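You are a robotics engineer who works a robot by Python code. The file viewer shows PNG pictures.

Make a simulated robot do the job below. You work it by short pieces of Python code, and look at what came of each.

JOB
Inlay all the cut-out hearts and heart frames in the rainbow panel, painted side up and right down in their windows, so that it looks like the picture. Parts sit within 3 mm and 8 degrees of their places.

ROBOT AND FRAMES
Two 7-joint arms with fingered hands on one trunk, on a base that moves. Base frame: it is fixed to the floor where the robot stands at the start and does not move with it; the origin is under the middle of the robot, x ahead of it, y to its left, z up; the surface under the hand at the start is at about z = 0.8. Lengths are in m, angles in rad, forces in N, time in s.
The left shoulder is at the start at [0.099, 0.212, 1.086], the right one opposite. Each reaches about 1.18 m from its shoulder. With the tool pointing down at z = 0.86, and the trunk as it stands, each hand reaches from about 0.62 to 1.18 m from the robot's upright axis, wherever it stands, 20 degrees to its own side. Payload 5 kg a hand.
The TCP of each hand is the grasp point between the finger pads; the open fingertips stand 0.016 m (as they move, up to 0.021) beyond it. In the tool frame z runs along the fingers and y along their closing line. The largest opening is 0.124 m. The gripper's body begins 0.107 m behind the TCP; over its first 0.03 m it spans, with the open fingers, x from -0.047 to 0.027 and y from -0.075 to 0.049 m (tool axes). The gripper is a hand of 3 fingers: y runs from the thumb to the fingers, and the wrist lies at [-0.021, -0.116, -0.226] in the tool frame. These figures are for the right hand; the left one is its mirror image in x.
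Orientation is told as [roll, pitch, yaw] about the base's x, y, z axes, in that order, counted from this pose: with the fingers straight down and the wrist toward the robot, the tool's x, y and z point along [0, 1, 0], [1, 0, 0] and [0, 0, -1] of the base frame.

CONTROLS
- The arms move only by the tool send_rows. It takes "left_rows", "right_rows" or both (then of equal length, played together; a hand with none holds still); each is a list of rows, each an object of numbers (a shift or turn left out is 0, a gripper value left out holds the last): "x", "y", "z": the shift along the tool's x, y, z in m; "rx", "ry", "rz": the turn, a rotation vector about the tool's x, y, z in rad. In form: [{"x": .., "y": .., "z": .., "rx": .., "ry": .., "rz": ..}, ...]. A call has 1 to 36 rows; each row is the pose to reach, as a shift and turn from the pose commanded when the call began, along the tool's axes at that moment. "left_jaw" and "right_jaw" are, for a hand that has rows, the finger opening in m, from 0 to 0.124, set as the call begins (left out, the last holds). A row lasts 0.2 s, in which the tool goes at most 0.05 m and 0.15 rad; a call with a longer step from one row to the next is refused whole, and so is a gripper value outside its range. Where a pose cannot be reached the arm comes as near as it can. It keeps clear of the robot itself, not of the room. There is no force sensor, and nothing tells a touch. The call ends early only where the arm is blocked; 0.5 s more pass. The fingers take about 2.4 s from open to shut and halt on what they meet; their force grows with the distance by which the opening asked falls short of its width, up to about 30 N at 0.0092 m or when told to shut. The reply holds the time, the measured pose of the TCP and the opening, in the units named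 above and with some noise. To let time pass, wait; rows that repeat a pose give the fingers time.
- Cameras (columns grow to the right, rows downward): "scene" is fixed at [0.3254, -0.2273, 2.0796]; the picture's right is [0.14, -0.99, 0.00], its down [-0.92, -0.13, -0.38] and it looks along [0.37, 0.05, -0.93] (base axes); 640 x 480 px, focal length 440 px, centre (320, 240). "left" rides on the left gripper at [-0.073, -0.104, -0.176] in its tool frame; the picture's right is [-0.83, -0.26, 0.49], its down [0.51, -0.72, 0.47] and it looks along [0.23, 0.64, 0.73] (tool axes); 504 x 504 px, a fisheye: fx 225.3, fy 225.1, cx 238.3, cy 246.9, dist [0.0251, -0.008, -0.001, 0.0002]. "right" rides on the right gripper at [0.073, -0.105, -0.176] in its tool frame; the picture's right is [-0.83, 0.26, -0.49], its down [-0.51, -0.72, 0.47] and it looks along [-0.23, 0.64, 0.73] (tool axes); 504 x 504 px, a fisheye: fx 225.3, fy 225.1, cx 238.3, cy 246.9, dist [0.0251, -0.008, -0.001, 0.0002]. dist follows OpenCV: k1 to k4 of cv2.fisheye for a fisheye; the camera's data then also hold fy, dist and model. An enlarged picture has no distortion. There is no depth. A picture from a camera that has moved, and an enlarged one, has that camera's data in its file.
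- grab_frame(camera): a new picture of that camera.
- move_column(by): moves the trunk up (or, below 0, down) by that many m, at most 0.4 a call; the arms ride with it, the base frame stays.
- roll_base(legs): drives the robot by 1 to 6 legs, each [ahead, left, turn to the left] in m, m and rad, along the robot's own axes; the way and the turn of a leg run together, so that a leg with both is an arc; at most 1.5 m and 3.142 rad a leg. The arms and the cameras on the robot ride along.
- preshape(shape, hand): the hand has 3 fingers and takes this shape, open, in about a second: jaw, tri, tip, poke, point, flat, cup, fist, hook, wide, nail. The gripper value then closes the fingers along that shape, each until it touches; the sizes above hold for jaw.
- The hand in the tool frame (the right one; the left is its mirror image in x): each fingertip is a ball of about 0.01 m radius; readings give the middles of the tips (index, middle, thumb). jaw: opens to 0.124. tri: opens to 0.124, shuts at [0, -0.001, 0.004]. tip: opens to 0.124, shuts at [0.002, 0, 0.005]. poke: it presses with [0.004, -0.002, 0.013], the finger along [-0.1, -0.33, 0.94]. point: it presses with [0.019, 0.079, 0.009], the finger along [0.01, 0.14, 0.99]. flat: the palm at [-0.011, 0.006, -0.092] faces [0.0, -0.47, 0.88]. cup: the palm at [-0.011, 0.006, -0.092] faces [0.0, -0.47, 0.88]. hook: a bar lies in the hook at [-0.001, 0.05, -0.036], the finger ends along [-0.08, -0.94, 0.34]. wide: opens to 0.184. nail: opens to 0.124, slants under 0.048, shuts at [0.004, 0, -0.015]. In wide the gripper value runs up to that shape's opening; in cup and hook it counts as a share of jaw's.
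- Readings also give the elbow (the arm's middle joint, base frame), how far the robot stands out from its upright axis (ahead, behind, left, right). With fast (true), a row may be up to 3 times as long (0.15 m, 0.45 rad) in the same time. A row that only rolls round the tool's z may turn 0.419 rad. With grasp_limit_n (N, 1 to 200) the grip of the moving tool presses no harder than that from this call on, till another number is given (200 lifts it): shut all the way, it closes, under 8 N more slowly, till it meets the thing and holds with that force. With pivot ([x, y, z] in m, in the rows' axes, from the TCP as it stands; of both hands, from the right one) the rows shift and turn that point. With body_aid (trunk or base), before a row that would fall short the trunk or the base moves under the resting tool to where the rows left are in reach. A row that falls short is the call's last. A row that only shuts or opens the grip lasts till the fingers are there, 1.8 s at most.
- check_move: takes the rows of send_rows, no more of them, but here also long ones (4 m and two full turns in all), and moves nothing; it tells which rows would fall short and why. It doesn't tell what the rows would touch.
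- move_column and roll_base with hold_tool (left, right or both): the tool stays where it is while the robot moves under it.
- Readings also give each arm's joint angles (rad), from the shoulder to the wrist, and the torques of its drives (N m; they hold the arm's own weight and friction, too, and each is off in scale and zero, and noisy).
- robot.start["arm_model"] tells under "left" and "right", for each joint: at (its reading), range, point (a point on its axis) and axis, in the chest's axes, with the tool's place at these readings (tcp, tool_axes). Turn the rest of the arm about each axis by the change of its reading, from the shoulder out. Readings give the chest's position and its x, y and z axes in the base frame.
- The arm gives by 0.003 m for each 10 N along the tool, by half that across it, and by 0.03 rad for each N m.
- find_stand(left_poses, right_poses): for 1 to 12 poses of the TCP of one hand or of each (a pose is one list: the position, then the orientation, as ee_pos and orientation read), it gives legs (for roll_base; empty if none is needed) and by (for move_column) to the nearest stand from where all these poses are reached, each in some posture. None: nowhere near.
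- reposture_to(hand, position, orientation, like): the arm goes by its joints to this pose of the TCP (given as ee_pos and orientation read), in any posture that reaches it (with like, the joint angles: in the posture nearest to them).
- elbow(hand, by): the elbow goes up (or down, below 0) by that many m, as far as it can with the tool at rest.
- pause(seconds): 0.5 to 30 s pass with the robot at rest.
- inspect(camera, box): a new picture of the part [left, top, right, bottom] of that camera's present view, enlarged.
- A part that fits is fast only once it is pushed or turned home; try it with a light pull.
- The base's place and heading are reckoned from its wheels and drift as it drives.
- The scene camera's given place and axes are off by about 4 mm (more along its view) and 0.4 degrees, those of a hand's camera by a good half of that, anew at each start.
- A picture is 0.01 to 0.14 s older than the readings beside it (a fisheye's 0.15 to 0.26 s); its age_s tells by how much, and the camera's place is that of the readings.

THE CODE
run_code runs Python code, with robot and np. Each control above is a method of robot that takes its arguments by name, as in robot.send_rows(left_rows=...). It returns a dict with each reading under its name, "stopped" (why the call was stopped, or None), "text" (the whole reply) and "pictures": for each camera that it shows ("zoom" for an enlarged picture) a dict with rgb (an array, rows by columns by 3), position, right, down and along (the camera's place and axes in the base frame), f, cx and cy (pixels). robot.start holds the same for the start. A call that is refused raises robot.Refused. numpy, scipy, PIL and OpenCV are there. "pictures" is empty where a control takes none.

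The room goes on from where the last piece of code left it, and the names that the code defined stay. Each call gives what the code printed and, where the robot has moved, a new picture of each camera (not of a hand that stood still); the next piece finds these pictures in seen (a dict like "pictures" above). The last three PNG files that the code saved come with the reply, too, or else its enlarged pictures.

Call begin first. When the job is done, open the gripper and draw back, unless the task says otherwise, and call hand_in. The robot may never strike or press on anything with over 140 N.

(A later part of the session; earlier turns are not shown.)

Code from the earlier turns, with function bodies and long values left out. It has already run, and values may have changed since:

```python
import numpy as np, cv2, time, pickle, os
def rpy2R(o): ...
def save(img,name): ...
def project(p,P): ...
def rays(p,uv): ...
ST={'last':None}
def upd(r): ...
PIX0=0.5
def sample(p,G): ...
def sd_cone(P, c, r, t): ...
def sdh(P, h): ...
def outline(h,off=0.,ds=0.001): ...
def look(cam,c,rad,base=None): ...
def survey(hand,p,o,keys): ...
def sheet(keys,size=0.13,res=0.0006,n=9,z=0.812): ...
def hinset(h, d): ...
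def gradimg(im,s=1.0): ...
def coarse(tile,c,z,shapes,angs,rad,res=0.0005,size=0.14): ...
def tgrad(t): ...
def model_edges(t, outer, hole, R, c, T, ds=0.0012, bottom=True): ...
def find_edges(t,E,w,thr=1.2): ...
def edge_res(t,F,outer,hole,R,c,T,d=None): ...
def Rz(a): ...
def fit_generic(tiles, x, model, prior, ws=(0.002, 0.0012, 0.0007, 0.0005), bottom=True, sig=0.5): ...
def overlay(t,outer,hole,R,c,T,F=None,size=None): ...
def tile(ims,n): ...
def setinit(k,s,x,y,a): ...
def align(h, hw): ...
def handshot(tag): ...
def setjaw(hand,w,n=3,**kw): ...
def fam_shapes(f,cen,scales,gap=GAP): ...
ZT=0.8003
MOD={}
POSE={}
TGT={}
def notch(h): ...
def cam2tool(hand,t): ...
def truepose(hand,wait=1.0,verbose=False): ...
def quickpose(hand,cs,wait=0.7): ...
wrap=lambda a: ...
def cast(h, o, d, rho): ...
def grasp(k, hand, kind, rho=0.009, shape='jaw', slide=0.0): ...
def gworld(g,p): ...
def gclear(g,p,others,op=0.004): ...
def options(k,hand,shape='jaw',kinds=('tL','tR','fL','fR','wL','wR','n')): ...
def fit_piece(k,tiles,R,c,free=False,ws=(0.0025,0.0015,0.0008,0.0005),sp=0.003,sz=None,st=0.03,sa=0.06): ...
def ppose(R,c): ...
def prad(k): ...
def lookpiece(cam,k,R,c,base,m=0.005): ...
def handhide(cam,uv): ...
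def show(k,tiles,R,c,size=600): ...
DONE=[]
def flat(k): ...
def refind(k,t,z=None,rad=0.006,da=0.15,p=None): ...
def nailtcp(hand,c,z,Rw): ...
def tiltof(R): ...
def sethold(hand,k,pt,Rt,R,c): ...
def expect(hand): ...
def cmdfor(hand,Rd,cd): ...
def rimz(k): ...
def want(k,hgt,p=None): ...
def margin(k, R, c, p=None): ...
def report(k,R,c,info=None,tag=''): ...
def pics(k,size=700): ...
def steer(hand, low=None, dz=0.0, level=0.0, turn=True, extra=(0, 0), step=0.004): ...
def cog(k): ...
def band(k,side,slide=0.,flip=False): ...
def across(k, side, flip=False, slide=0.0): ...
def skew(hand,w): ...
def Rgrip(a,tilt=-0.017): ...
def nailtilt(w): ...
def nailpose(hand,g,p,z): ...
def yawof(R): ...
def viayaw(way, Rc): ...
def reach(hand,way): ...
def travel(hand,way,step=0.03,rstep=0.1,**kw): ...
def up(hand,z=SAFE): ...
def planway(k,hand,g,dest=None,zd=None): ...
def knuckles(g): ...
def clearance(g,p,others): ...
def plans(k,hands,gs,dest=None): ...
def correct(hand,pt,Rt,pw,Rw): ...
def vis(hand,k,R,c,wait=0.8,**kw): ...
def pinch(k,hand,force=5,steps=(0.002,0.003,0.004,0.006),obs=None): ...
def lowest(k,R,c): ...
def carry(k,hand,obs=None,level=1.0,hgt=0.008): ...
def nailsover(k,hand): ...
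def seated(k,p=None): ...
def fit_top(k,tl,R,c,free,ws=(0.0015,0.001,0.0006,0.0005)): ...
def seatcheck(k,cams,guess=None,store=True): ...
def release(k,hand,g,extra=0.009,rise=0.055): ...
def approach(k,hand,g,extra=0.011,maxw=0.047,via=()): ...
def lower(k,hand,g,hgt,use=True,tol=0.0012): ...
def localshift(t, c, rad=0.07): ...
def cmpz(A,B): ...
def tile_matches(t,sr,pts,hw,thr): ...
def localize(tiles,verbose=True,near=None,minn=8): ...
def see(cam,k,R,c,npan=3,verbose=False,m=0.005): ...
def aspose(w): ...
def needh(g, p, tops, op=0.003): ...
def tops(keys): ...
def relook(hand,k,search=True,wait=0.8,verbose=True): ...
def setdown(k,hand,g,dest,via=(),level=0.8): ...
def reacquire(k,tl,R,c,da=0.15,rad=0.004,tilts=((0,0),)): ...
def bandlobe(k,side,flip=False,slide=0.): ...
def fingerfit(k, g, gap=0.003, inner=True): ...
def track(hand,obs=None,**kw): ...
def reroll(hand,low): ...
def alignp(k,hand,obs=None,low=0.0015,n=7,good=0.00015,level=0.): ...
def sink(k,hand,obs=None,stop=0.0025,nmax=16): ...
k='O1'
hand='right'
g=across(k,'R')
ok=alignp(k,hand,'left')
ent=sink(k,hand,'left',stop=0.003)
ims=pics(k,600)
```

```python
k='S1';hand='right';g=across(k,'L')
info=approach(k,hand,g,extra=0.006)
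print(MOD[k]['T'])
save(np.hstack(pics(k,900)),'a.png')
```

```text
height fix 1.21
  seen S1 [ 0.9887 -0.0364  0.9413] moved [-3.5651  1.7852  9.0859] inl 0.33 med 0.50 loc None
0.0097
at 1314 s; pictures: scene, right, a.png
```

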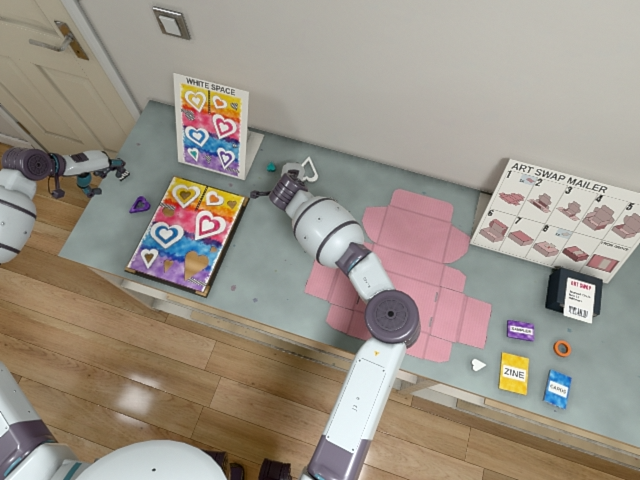

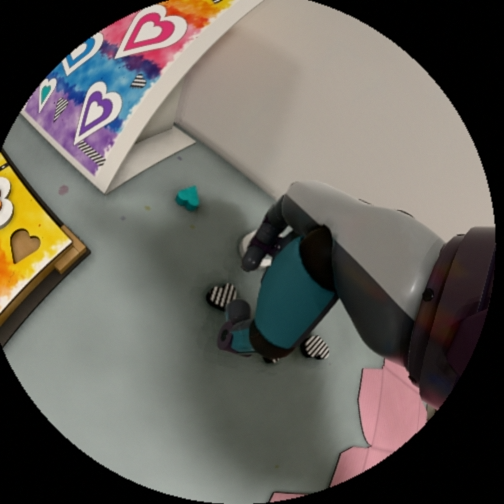

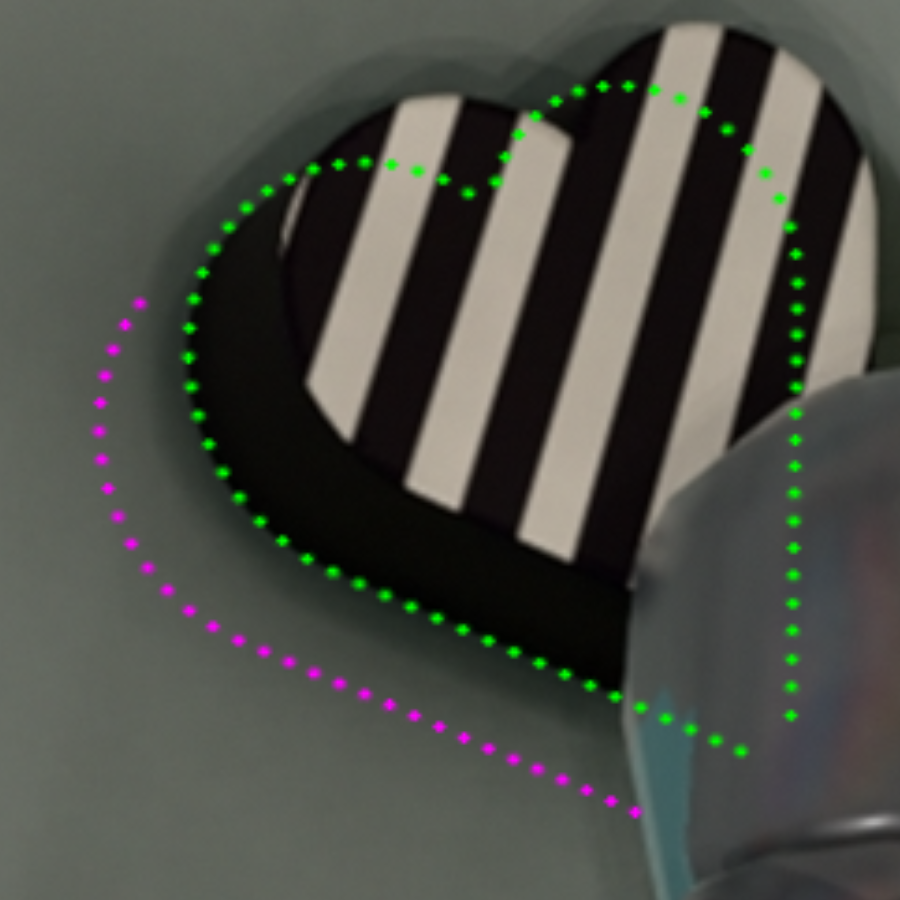

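```python
src=r'''
if '_me0' not in globals(): _me0,_fe0,_er0,_refind0,_reacq0=model_edges,find_edges,edge_res,refind,reacquire
STR=globals().get('STR',{})
def skey(outer):
    for j in ('S1','S2','S3','S4'):
        if np.allclose(MOD[j]['outer'],outer,atol=2e-4): return j
def sphase(j,P):
    a,lam,ph,duty=STR[j]; return ((P@np.array([np.cos(a),np.sin(a)])-ph)/lam)%1.0
def model_edges(t,outer,hole,R,c,T,ds=0.001,bottom=True):
    j=skey(outer) if hole is None else None
    if j is None: return _me0(t,outer,hole,R,c,T,bottom=bottom)
    h=outer; cl=R.T@(t['position']-c); P,N=outline(h,0,0.0007)
    keep=(np.linalg.norm(P-h[6:8],axis=1)>0.002)&(np.abs(sd_cone(P,h[0:2],h[2],h[6:8])-sd_cone(P,h[3:5],h[5],h[6:8]))>0.0007); P,N=P[keep],N[keep]
    near=((cl[:2]-P)*N).sum(1)>-0.03*np.linalg.norm(cl); items=[]
    # is the background of a far edge the part's own side?
    if j in STR:
        a,lam,ph,duty=STR[j]; f=sphase(j,P); mg=0.00035/lam; wh=(f>mg)&(f<duty-mg); bl=(f>duty+mg)&(f<1-mg)
        items+=[(P[wh&near],N[wh&near],0,0,-1,0),(P[wh&~near],N[wh&~near],0,0,0,0),(P[bl&~near],N[bl&~near],0,0,1,0)]
        n=np.array([np.cos(a),np.sin(a)]); tg=np.array([-n[1],n[0]])
        for i in range(-8,9):
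            for o,pol in ((0,1),(duty,-1)):
                d=ph+(i+o)*lam; Q=n*d+tg*np.arange(-0.03,0.03,0.003)[:,None]; Q=Q[sdh(Q,h)<-0.001]
                if len(Q): items.append((Q,np.tile(n,(len(Q),1)),2,0,pol,d))
    else: items+=[(P[near],N[near],0,0,-1,0),(P[~near],N[~near],0,0,0,0)]
    if bottom:
        X=P+(cl[:2]-P)*(T/(cl[2]+T)); X2=(P+X)/2; v=(sdh(X,h)>0.0015)&(sdh(X2,h)>0.0005)&(((cl[:2]-P)*N).sum(1)>0); items.append((P[v],N[v],0,1,1,0))
    out=[]
    for Q,NN,kind,lev,pol,d in items:
        if not len(Q): continue
        P3=np.c_[Q,np.full(len(Q),-T*lev)]; N3=np.c_[NN,np.zeros(len(Q))]; Tn=np.c_[-N3[:,1],N3[:,0],N3[:,2]]
        uv=project(t,P3@R.T+c); du=project(t,(P3+1e-4*Tn)@R.T+c)-uv; dn=project(t,(P3+1e-4*N3)@R.T+c)-uv
        n=np.stack([-du[:,1],du[:,0]],1); n/=np.linalg.norm(n,axis=1,keepdims=True); s=(dn*n).sum(1); n*=np.sign(s)[:,None]; o=np.ones(len(uv))
        out.append(np.c_[uv,n,o*kind,o*lev,np.abs(s)/1e-4,o*pol,o*d])
    return np.vstack(out)
def find_edges(t,E,w,thr=1.2):
    if E.shape[1]==7: return _fe0(t,E,w,thr)
    gx,gy=tgrad(t); gx,gy=gx.mean(2)*1.7,gy.mean(2)*1.7; H_,W=gx.shape[:2]
    s=np.linspace(-1,1,41); wp=np.maximum(w*np.median(E[:,6]),2.0)
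    uv=(E[:,None,:2]+E[:,None,2:4]*(s*wp)[None,:,None]-PIX0).astype(np.float32)
    ins=(uv[...,0].min(1)>1)&(uv[...,0].max(1)<W-2)&(uv[...,1].min(1)>1)&(uv[...,1].max(1)<H_-2)
    X=cv2.remap(gx,uv[...,0],uv[...,1],cv2.INTER_CUBIC); Y=cv2.remap(gy,uv[...,0],uv[...,1],cv2.INTER_CUBIC)
    g=X*E[:,None,2]+Y*E[:,None,3]; gt=np.abs(-X*E[:,None,3]+Y*E[:,None,2]); gn=np.where(E[:,7:8]==0,np.abs(g),np.maximum(g*E[:,7:8],0))
    pk=np.zeros_like(gn,bool); pk[:,1:-1]=(gn[:,1:-1]>=gn[:,2:])&(gn[:,1:-1]>gn[:,:-2])
    th=np.where((E[:,7]==-1)|(E[:,4]==2),5.,1.8)[:,None]
    sc=np.where(pk&(gt<0.4*gn+0.3)&(gn>th),np.minimum(gn,12)**0.7*np.exp(-s**2*1.2),0); j=np.argmax(sc,1); i=np.arange(len(E)); ok=ins&(sc[i,j]>0)
    j=np.clip(j,1,39); a,b,c=gn[i,j-1],gn[i,j],gn[i,j+1]; d=0.5*(a-c)/np.where(np.abs(a-2*b+c)<1e-9,1,a-2*b+c)
    F=E.copy(); F[:,:2]+=E[:,2:4]*((s[j]+np.clip(d,-1,1)*0.05)*wp)[:,None]
    return F[ok],ok
def edge_res(t,F,outer,hole,R,c,T,d=None):
    if F.shape[1]==7: return _er0(t,F,outer,hole,R,c,T,d)
    if d is None: d=rays(t,F[:,:2])
    d=d@R; cl=R.T@(t['position']-c); lam=(-T*F[:,5]-cl[2])/d[:,2]; P=cl[:2]+d[:,:2]*lam[:,None]; r=sdh(P,outer)
    if (F[:,4]==2).any():
        a=STR[skey(outer)][0]; r=np.where(F[:,4]==2,P@np.array([np.cos(a),np.sin(a)])-F[:,8],r)
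    return r*F[:,6]
def coarseS(k,t,R,c,rad,da):
    gx,gy=gradimg(t['rgb'],2.0); gx,gy=gx.mean(2),gy.mean(2); Hh,W=gx.shape; best=[]
    n=int(rad/0.0003); sh=np.stack(np.meshgrid(np.arange(-n,n+1),np.arange(-n,n+1)),-1).reshape(-1,2)*0.0003
    du=project(t,c+np.c_[sh,0*sh[:,0]])-project(t,c)
    for a in np.arange(-da,da+1e-6,0.025):
        R1=Rz(a)@R; E=model_edges(t,MOD[k]['outer'],None,R1,c,MOD[k]['T'])
        U=np.round(E[None,:,:2]+du[:,None]-PIX0).astype(int); U[...,0]=np.clip(U[...,0],0,W-1); U[...,1]=np.clip(U[...,1],0,Hh-1)
        g=gx[U[...,1],U[...,0]]*E[:,2]+gy[U[...,1],U[...,0]]*E[:,3]; gt=np.abs(-gx[U[...,1],U[...,0]]*E[:,3]+gy[U[...,1],U[...,0]]*E[:,2])
        s=np.clip(np.where(E[:,7]==0,np.abs(g),g*E[:,7])-gt,0,6)*np.where(E[:,4]==2,0.4,1); s=s.mean(1); j=np.argmax(s); best.append((s[j],a,j))
    s,a,j=max(best); return Rz(a)@R,c+np.r_[sh[j],0]
def refind(k,t,z=None,rad=0.006,da=0.15,p=None):
    if k[0]!='S': return _refind0(k,t,z,rad,da,p)
    p=POSE[k] if p is None else p; return coarseS(k,t,Rz(p[2]),np.r_[p[:2],z or ZT+MOD[k]['T']],rad,da)
def reacquire(k,tl,R,c,da=0.15,rad=0.004,tilts=((0,0),)):
    if k[0]!='S': return _reacq0(k,tl,R,c,da,rad,tilts)
    R1,c1=coarseS(k,tl[0],R,c,rad,da); return fit_piece(k,tl,R1,c1,free=True,st=0.05,sz=0.001,ws=(0.0012,0.0008,0.0005))
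def calstripes(k,tl,R,c):
    h=MOD[k]['outer']; x=np.arange(-0.03,0.03,0.00015); P=np.stack(np.meshgrid(x,x),-1); ins=sdh(P.reshape(-1,2),h).reshape(P.shape[:2])<-0.001
    im,ok,_=sample(tl[0],np.concatenate([P,0*P[...,:1]],-1)@R.T+c); v=np.sqrt(im.astype(float).mean(2)+10)[ins&ok]; Q=P[ins&ok]; v=v-v.mean(); best=(0,)
    Q=Q[::3]; v=v[::3]
    for a in np.arange(0,np.pi,0.02):
        d=Q@[np.cos(a),np.sin(a)]
        for lam in np.arange(0.004,0.009,0.0001):
            z=(v*np.exp(-2j*np.pi*d/lam)).mean()
            if abs(z)>best[0]: best=(abs(z),a,lam,-np.angle(z)/2/np.pi*lam-lam/4)
    STR[k]=np.array([best[1],best[2],best[3]%best[2],0.5])
    refstripes(k,[(tl,R,c)]); return im
def refstripes(k,obs):
    from scipy.optimize import least_squares
    for it in range(3):
        a,lam,ph,duty=STR[k]; D=[]
        for tl,R,c in obs:
            for t in tl:
                F,ok=find_edges(t,model_edges(t,MOD[k]['outer'],None,R,c,MOD[k]['T']),0.0008); F=F[F[:,4]==2]
                d=rays(t,F[:,:2])@R; cl=R.T@(t['position']-c); P=cl[:2]+d[:,:2]*(-cl[2]/d[:,2])[:,None]; o=(F[:,7]==-1)*1.
                D.append(np.c_[P,np.round((F[:,8]-ph)/lam-o*duty),o])
        D=np.vstack(D); f=lambda x:(D[:,0]*np.cos(x[0])+D[:,1]*np.sin(x[0])-x[2]-(D[:,2]+D[:,3]*x[3])*x[1])*1e4
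        s=least_squares(f,STR[k],loss='cauchy',x_scale=[1,.01,.01,1]); STR[k]=s.x
    print('  stripes',k,s.x*[1,1000,1000,1],'n',len(D),'med mm',np.median(np.abs(s.fun))/10)
'''
open('lib26.py','w').write(src); exec(src)
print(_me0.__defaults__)
R,c,info,pt,Rt=relook(hand,k,wait=0)
a1=pics(k,800)
im=calstripes(k,ST['tl'],R,c)
R,c,info=fit_piece(k,ST['tl'],R,c); print(ppose(R,c),info['inl'],info['med'])
save(np.hstack(a1+show(k,ST['tl'],R,c,800)),'a.png')
```

```text
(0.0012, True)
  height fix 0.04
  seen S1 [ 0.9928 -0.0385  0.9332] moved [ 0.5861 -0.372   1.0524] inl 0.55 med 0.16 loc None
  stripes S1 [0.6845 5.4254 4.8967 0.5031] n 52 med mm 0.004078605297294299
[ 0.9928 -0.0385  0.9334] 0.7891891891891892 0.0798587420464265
at 1314 s; pictures: a.png
```

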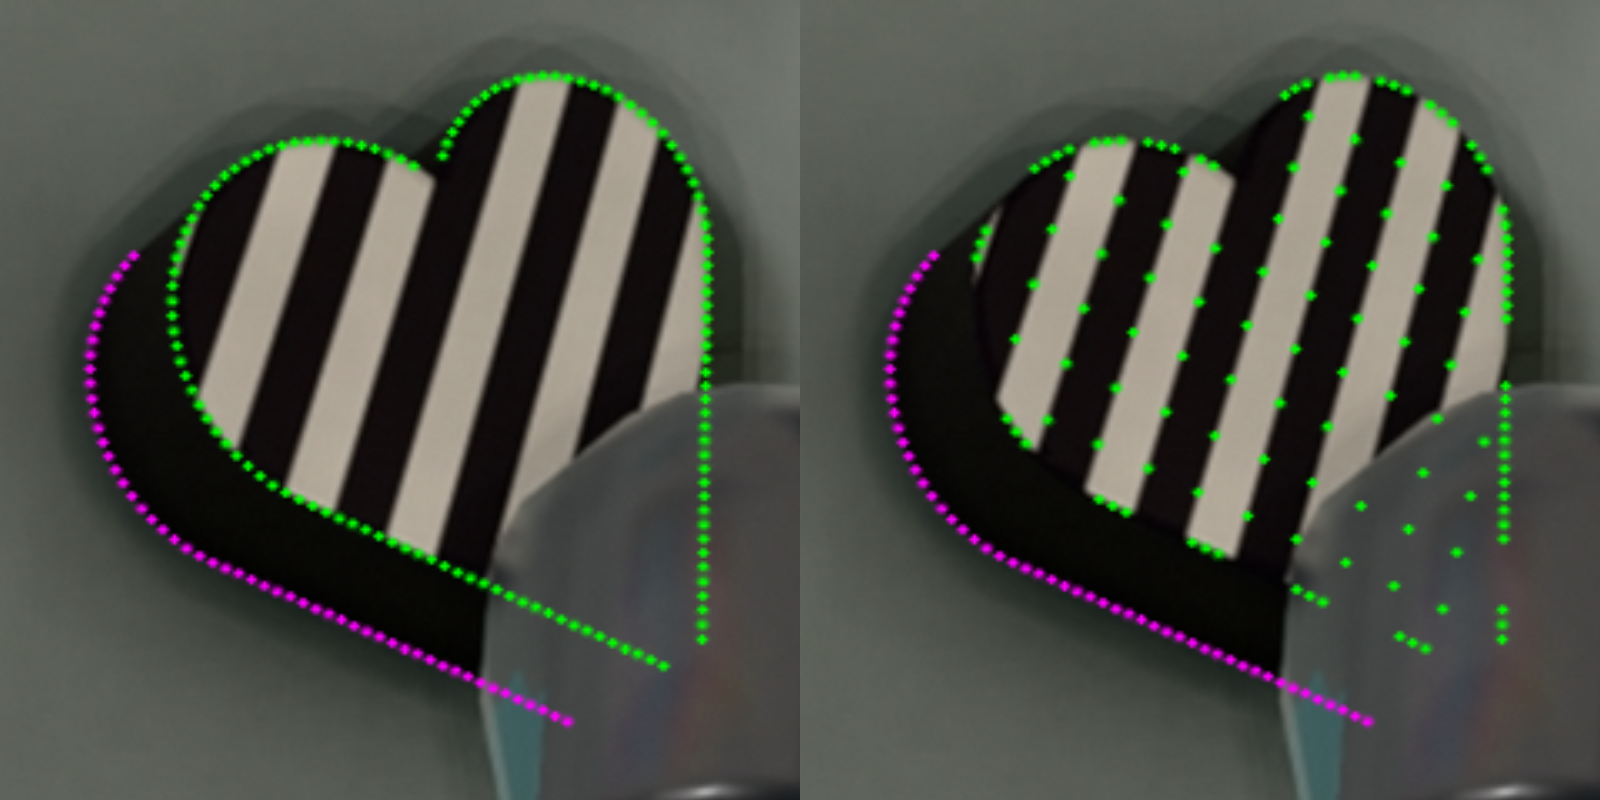

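```python
ST['fit']=(R,c,info)
lower(k,hand,g,0.0058,tol=0.0009)
a0=pics(k,600)
ims=pinch(k,hand,force=4,steps=(0.003,0.004,0.006))
save(np.hstack(a0+ims),'a.png')
```

```text
at 16.7 nails off [-0.6832  0.1738 -0.796 ] part moved [-0.0176 -0.8052  0.1341] inl 0.81 grip 0.0336
  at 5.8 nails off [0.2721 0.5495 1.1928] part moved [-0.5097 -0.2855 -1.185 ] inl 0.83 grip 0.0336
  at 5.8 nails off [-0.4081 -0.6642 -0.7954] part moved [-1.1142  0.1333 -1.6324] inl 0.88 grip 0.0336
  at 5.8 nails off [ 0.3991  0.5177 -0.7546] part moved [-0.2049 -0.3797 -0.1322] inl 0.84 grip 0.0336
  height fix 0.02
  seen S1 [ 0.9908 -0.0402  0.9537] moved [-1.9854 -1.7259 20.3133] inl 0.69 med 0.10 loc None
  grip 0.0197 [[0.0051, 0.0188, -0.0148], [-0.0129, -0.0041, -0.0661], [0.0031, -0.023, -0.0169]]
  lift: nails 9.3 bottom 2.7..3.1 tilt(tool x,y) [0.008 0.039] in hand [ 6.  -4.2 -8.9] inl 0.68 grip 0.0192
  lift: nails 11.8 bottom 5.0..5.5 tilt(tool x,y) [0.011 0.039] in hand [ 5.9 -4.1 -8.7] inl 0.67 grip 0.0192
  lift: nails 19.0 bottom 11.9..12.3 tilt(tool x,y) [0.01 0.04] in hand [ 5.9 -3.9 -8.5] inl 0.68 grip 0.0192
at 1326 s; pictures: scene, right, a.png
```

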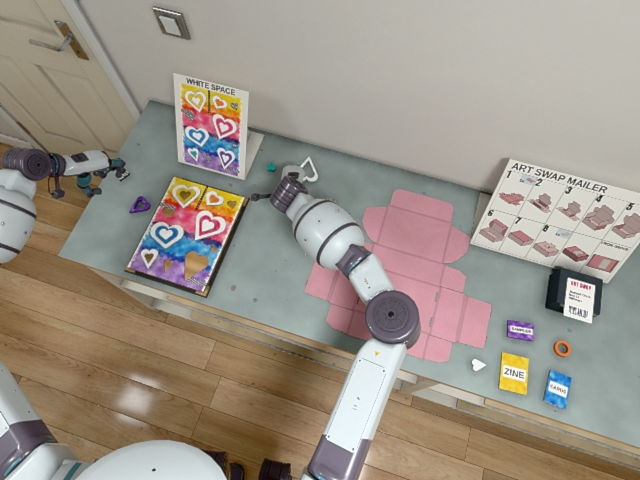

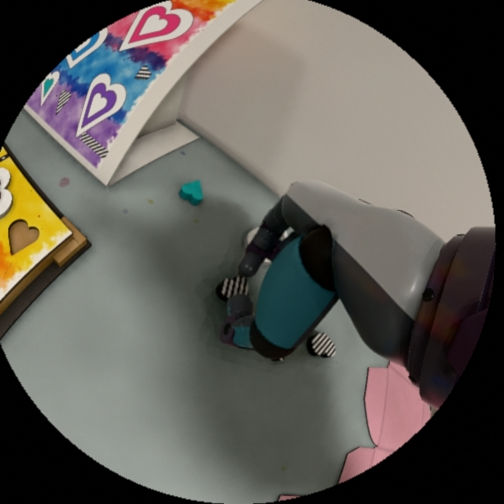

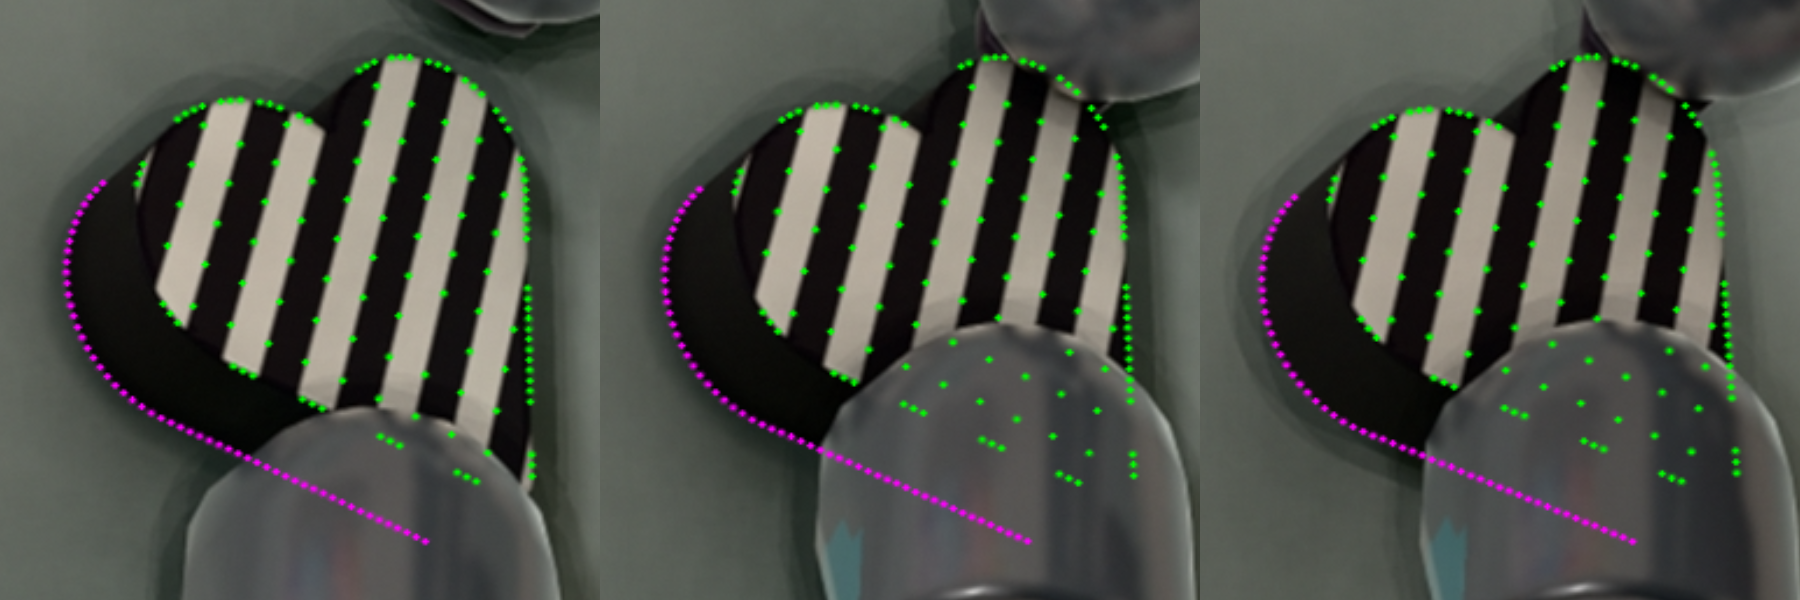

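```python
carry(k,hand,obs='left',level=0.7)
a0=pics(k,500)
ok=alignp(k,hand,'left',n=3); print(ok)
save(np.hstack(a0+pics(k,500)),'a.png')
```

```text
over S1 err mm 1.53 0.62 turn 3.0 tilt 2 -1 margin -1.20 bottom 8.60..8.68 inl 0.62 med 0.19
  align S1 err mm -0.57 -0.74 turn 2.7 tilt 4 -1 margin -0.45 bottom 1.31..1.43 inl 0.61 med 0.19
  align S1 err mm -0.59 -0.69 turn 3.1 tilt 3 -1 margin -0.42 bottom 1.37..1.47 inl 0.62 med 0.20
  align S1 err mm 0.23 0.55 turn 2.7 tilt 3 -2 margin -0.14 bottom 1.33..1.43 inl 0.60 med 0.20
False
at 1335 s; pictures: scene, right, a.png
```

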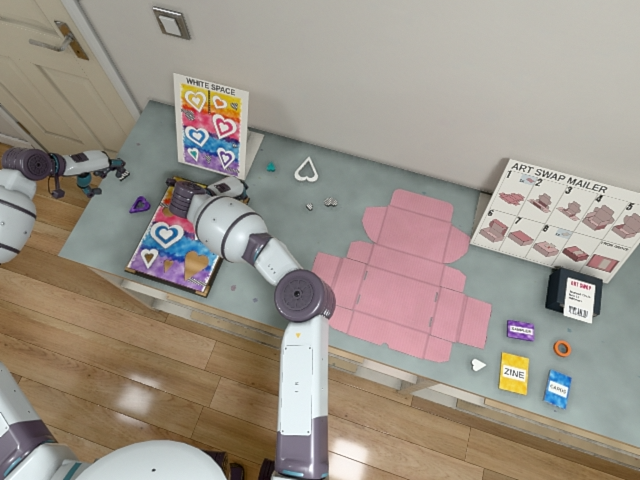

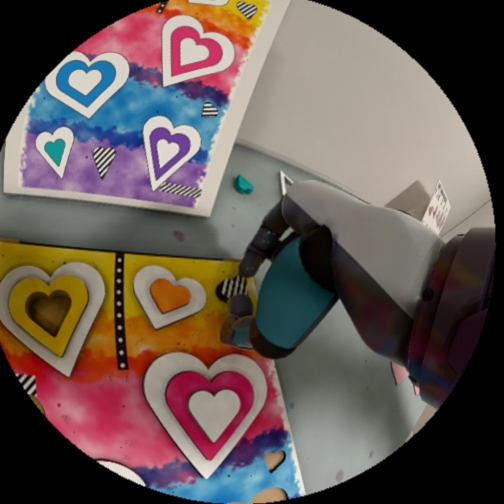

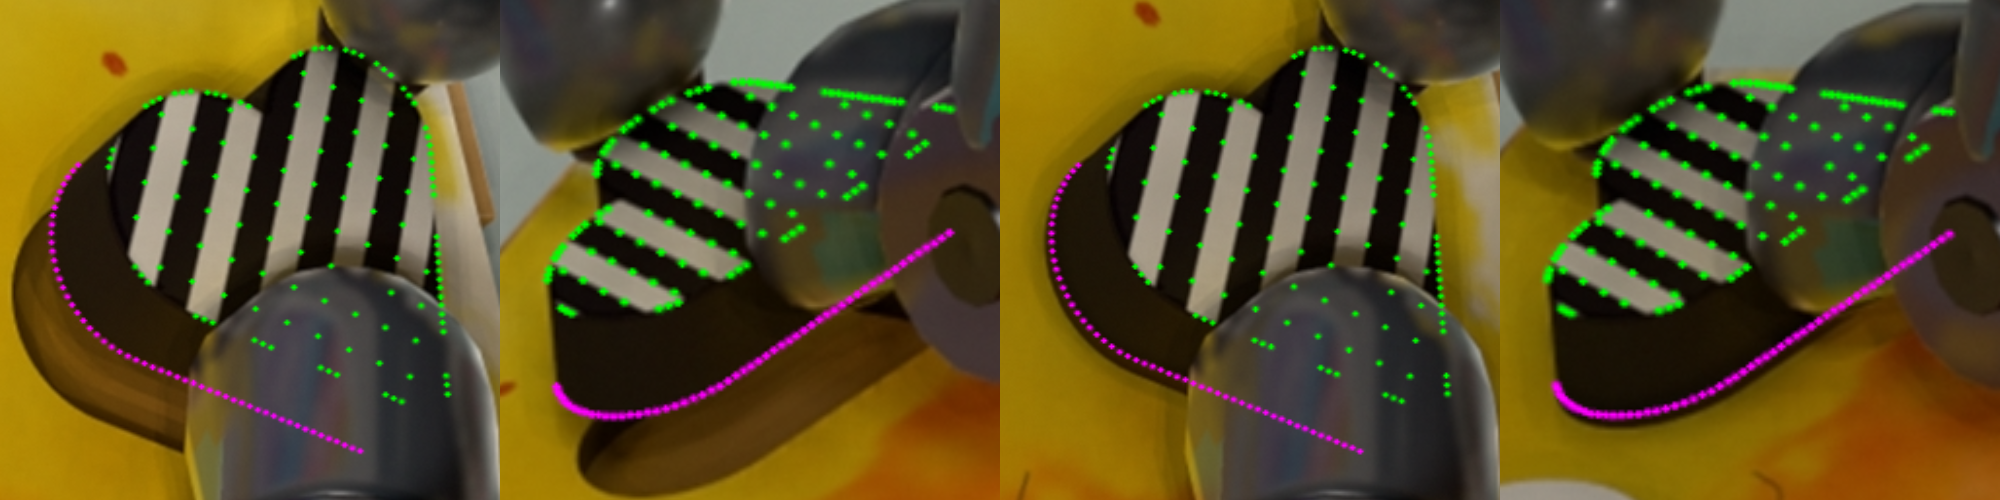

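```python
ent=sink(k,hand,'left',stop=0.003); print(ent)
save(np.hstack(pics(k,700)),'a.png')
```

```text
down  nails 6.3 push 0.7 S1 err mm 0.22 0.54 turn 3.9 tilt 2 -1 margin -0.14 bottom 0.14..0.20 inl 0.63 med 0.18
  down  nails 5.4 push 0.8 S1 err mm 0.18 0.46 turn 3.7 tilt 1 -3 margin -0.05 bottom -0.72..-0.62 inl 0.50 med 0.21
  down  nails 3.6 push -0.0 S1 err mm 0.02 0.43 turn 3.5 tilt 3 -4 margin 0.03 bottom -2.62..-2.48 inl 0.50 med 0.20
  down  nails 2.6 push -0.1 S1 err mm -0.25 0.73 turn 5.6 tilt 6 -3 margin -0.32 bottom -3.73..-3.55 inl 0.46 med 0.17
True
at 1340 s; pictures: scene, right, a.png
```

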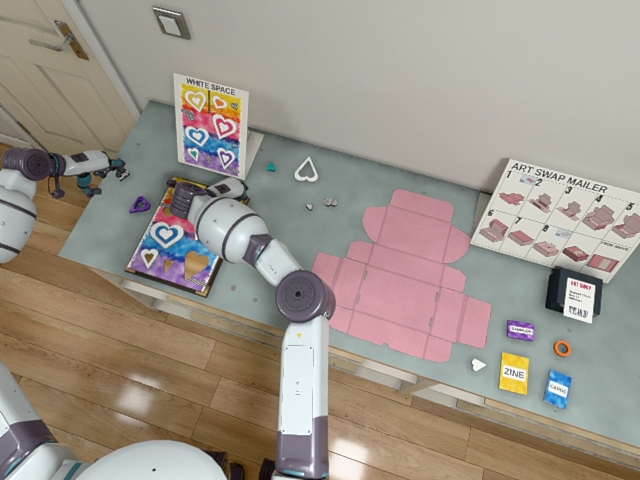

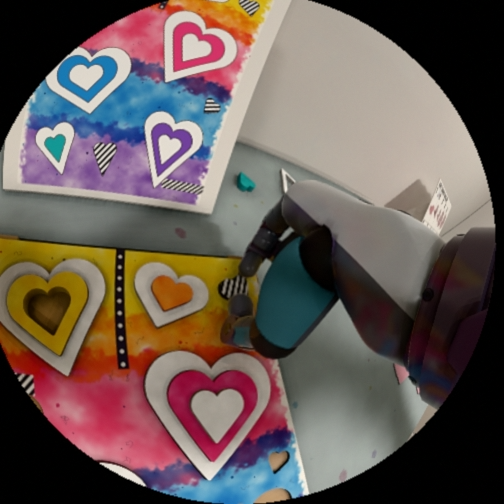

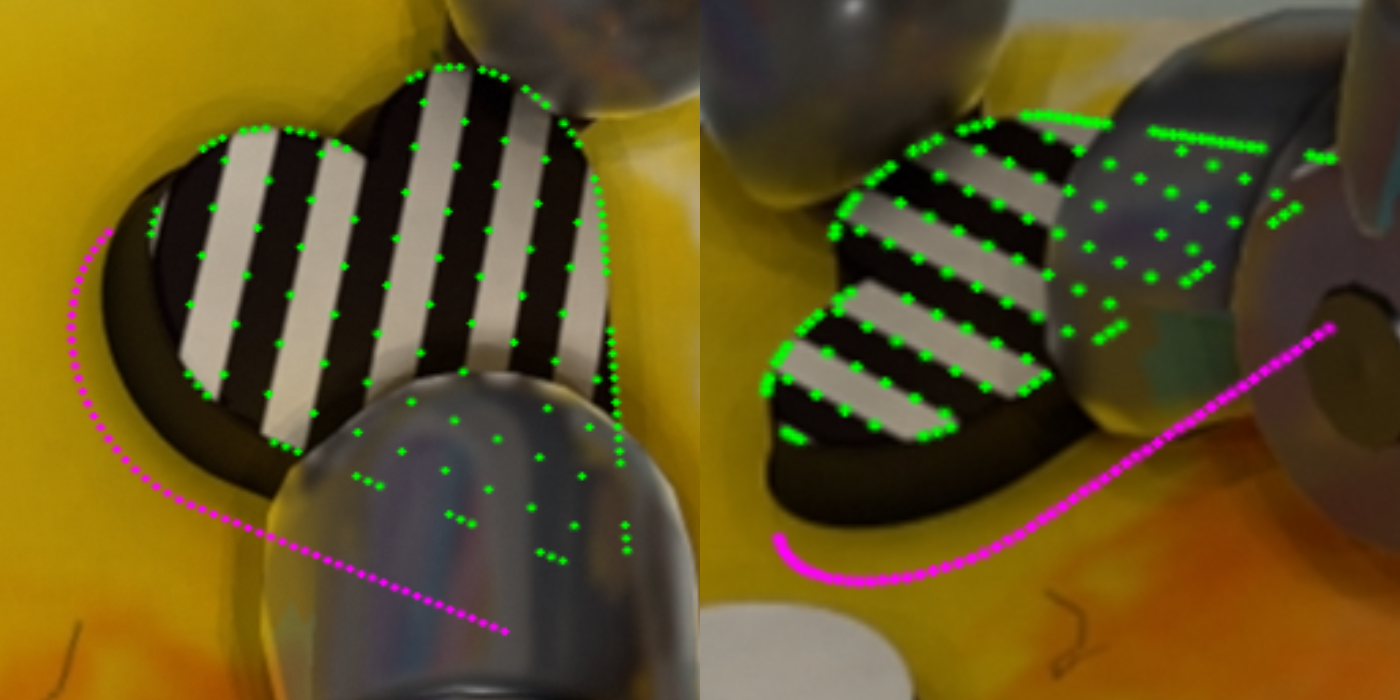

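```python
release(k,hand,g,extra=0.003)
travel('right',[up('right',0.90),(np.array([0.93,0.0,0.90]),rpy2R([0,0,0.3]))]); upd(robot.pause(seconds=1.0))
print(seatcheck(k,['right','left','scene'])); ims=pics(k,500)
k='S3';g=across(k,'R')
info=approach(k,hand,g,extra=0.006)
R,c,_=ST['fit']; calstripes(k,ST['tl'],R,c); ST['fit']=fit_piece(k,ST['tl'],R,c); print(ST['fit'][2]['inl'],ST['fit'][2]['med'],MOD[k]['T'])
save(np.hstack(ims+pics(k,500)),'a.png')
```

```text
seat S1 err mm -0.22 0.57 turn 7.4 tilt 5 0 margin -0.17 bottom -3.80..-3.67 inl 0.94 med 0.23
  over the floor 0.20..0.34 mm ['right', 'left', 'scene']
True
  height fix 0.60
  seen S3 [ 0.9605 -0.106  -1.6178] moved [-0.0127  0.236   2.1839] inl 0.54 med 0.10 loc None
  stripes S3 [0.8849 5.4194 5.397  0.5015] n 19 med mm 0.005825641617683997
0.6875 0.08496815614170744 0.0097
at 1354 s; pictures: scene, right, a.png
```

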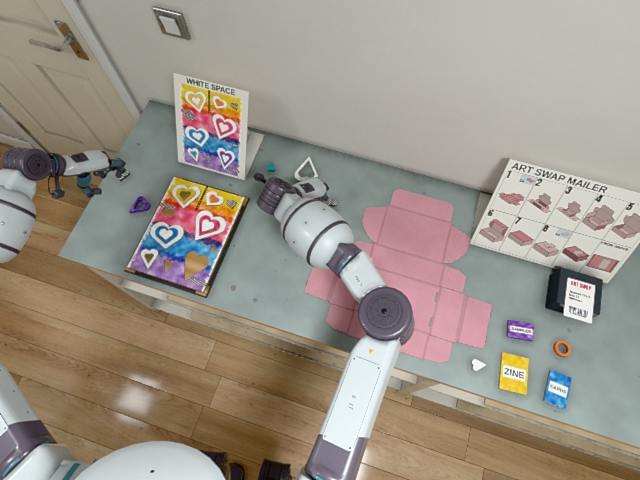

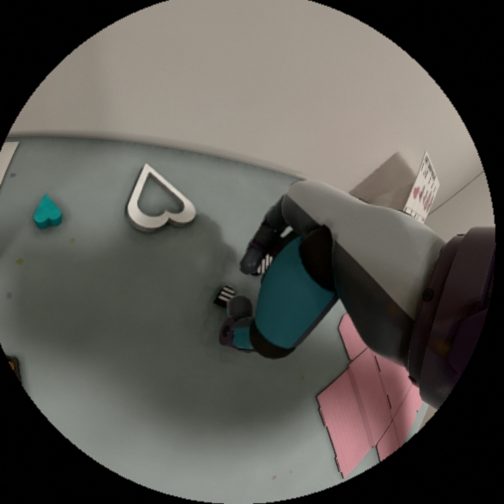

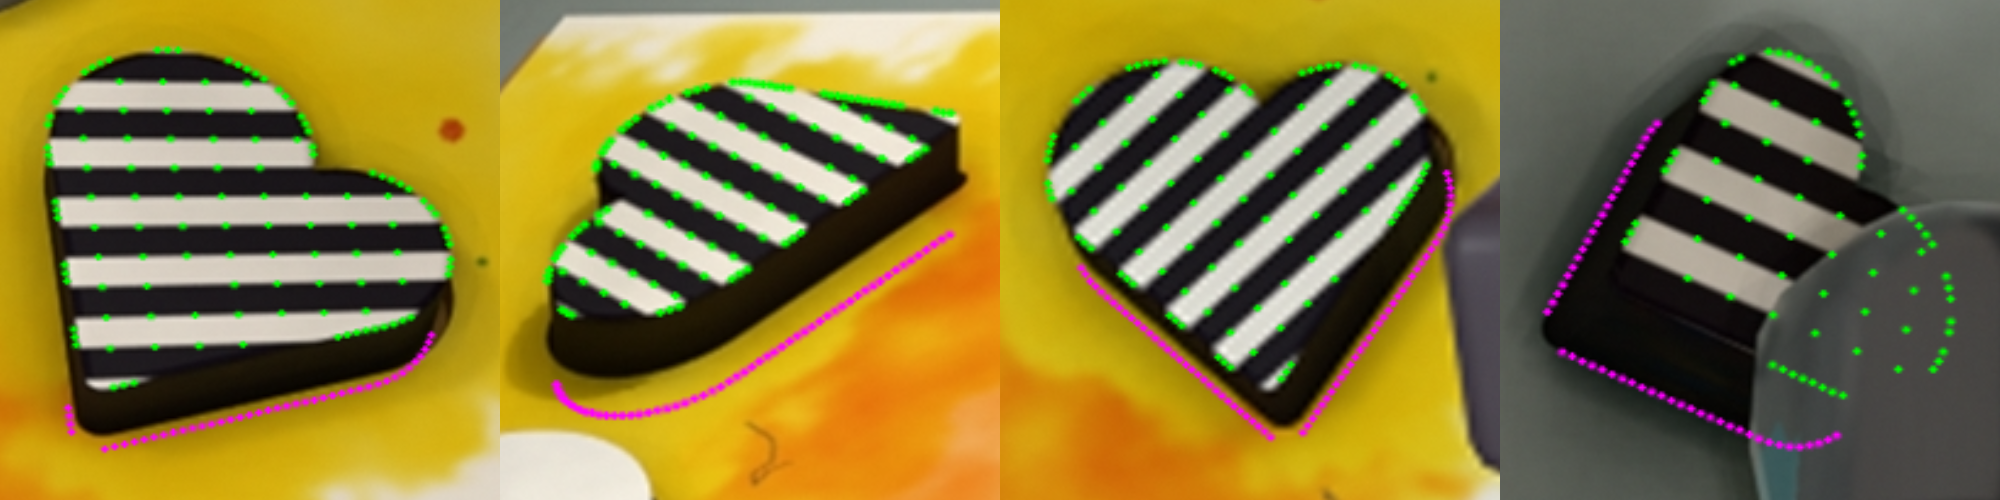

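```python
for j in ('S1','S2','S3','S4'): MOD[j]['T']=0.0099
R,c,info,pt,Rt=relook(hand,k,wait=0)
lower(k,hand,g,0.0058,tol=0.0009)
a0=pics(k,600)
ims=pinch(k,hand,force=4,steps=(0.003,0.004,0.006))
save(np.hstack(a0+ims),'a.png')
```

```text
height fix 1.03
  seen S3 [ 0.9605 -0.1062 -1.6169] moved [0.0251 0.07   3.0869] inl 0.67 med 0.18 loc None
  at 16.9 nails off [0.3144 0.2255 0.6332] part moved [ 0.6031 -0.5872  1.5693] inl 0.58 grip 0.0269
  at 5.8 nails off [ 0.3604  0.1039 -0.4838] part moved [ 0.826   0.7299 -0.8317] inl 0.72 grip 0.0269
  height fix 0.53
  seen S3 [ 0.9595 -0.1046 -1.587 ] moved [-1.0547  1.5523 29.9607] inl 0.51 med 0.18 loc None
  grip 0.012 [[0.0052, 0.0142, -0.0141], [-0.0124, -0.0043, -0.0672], [0.0028, -0.0195, -0.0174]]
  lift: nails 8.7 bottom 1.6..2.6 tilt(tool x,y) [0.006 0.088] in hand [ 1.2 -3.5 -9. ] inl 0.50 grip 0.0118
  lift: nails 12.4 bottom 5.1..6.1 tilt(tool x,y) [0.007 0.085] in hand [ 1.1 -3.3 -8.8] inl 0.52 grip 0.0118
  lift: nails 17.7 bottom 9.8..10.8 tilt(tool x,y) [0.007 0.083] in hand [ 0.9 -2.9 -8.1] inl 0.53 grip 0.0118
at 1364 s; pictures: scene, right, a.png
```

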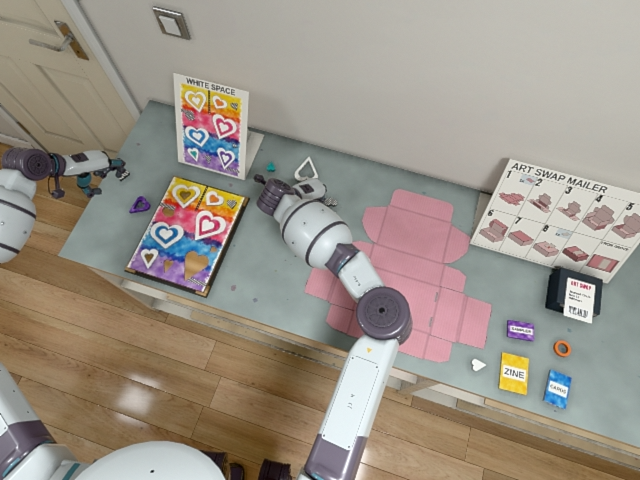

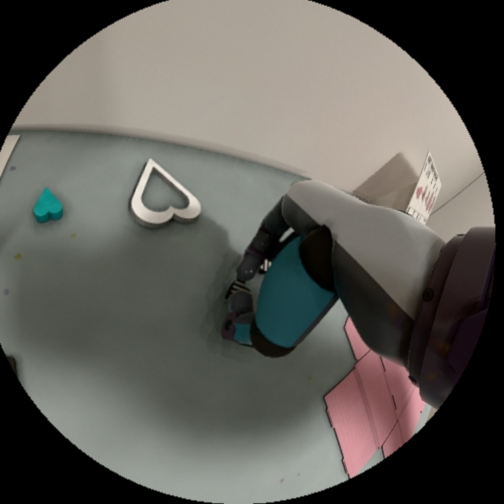

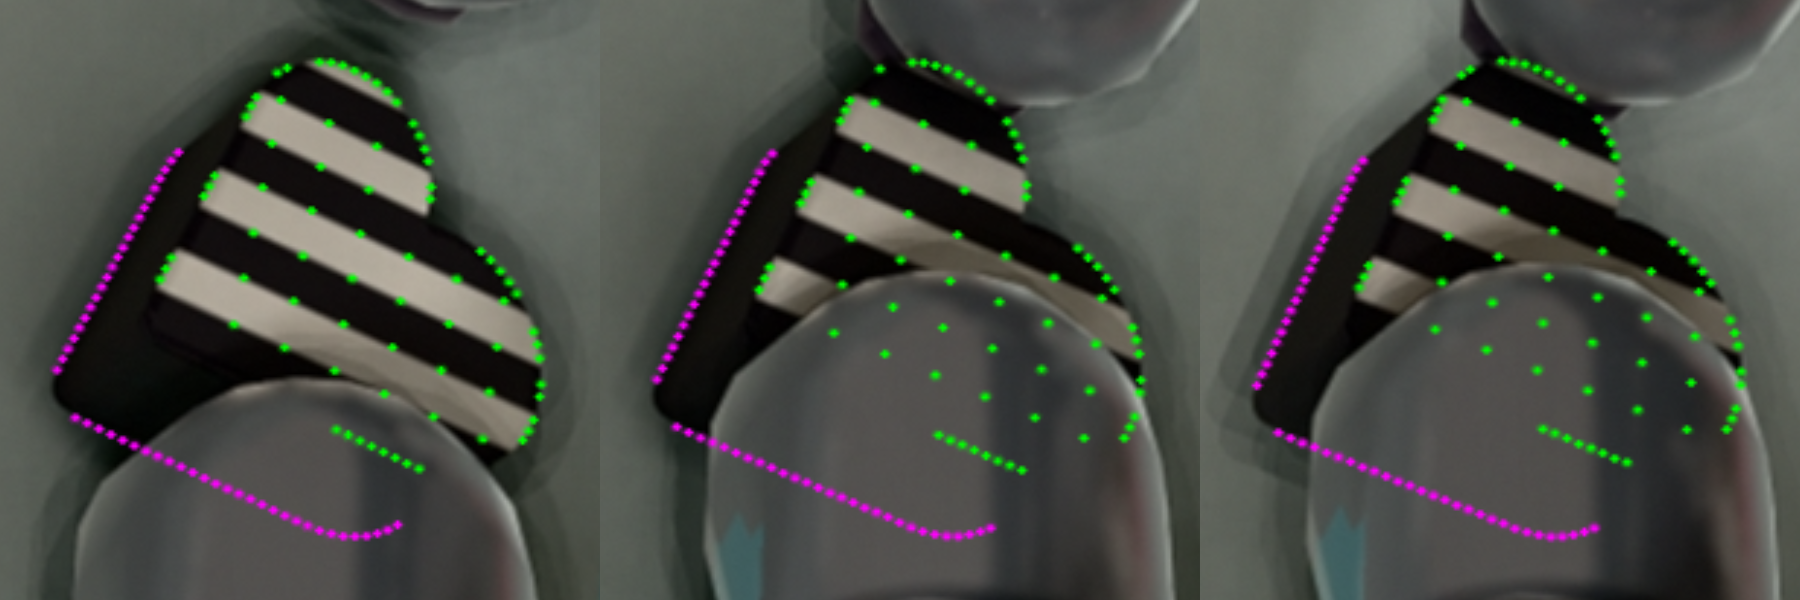

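```python
carry(k,hand,obs='left',level=0.7)
a0=pics(k,500)
ok=alignp(k,hand,'left',n=2,level=0.8); print(ok)
save(np.hstack(a0+pics(k,500)),'a.png')
```

```text
over S3 err mm -2.68 -0.39 turn 3.8 tilt 8 -7 margin -2.27 bottom 9.92..10.14 inl 0.59 med 0.23
  align S3 err mm 1.03 1.27 turn 3.2 tilt 7 -5 margin -1.17 bottom 0.76..0.93 inl 0.63 med 0.20
  align S3 err mm -0.12 -0.13 turn 2.9 tilt 8 3 margin 0.30 bottom 1.87..2.05 inl 0.52 med 0.18
True
at 1373 s; pictures: scene, right, a.png
```

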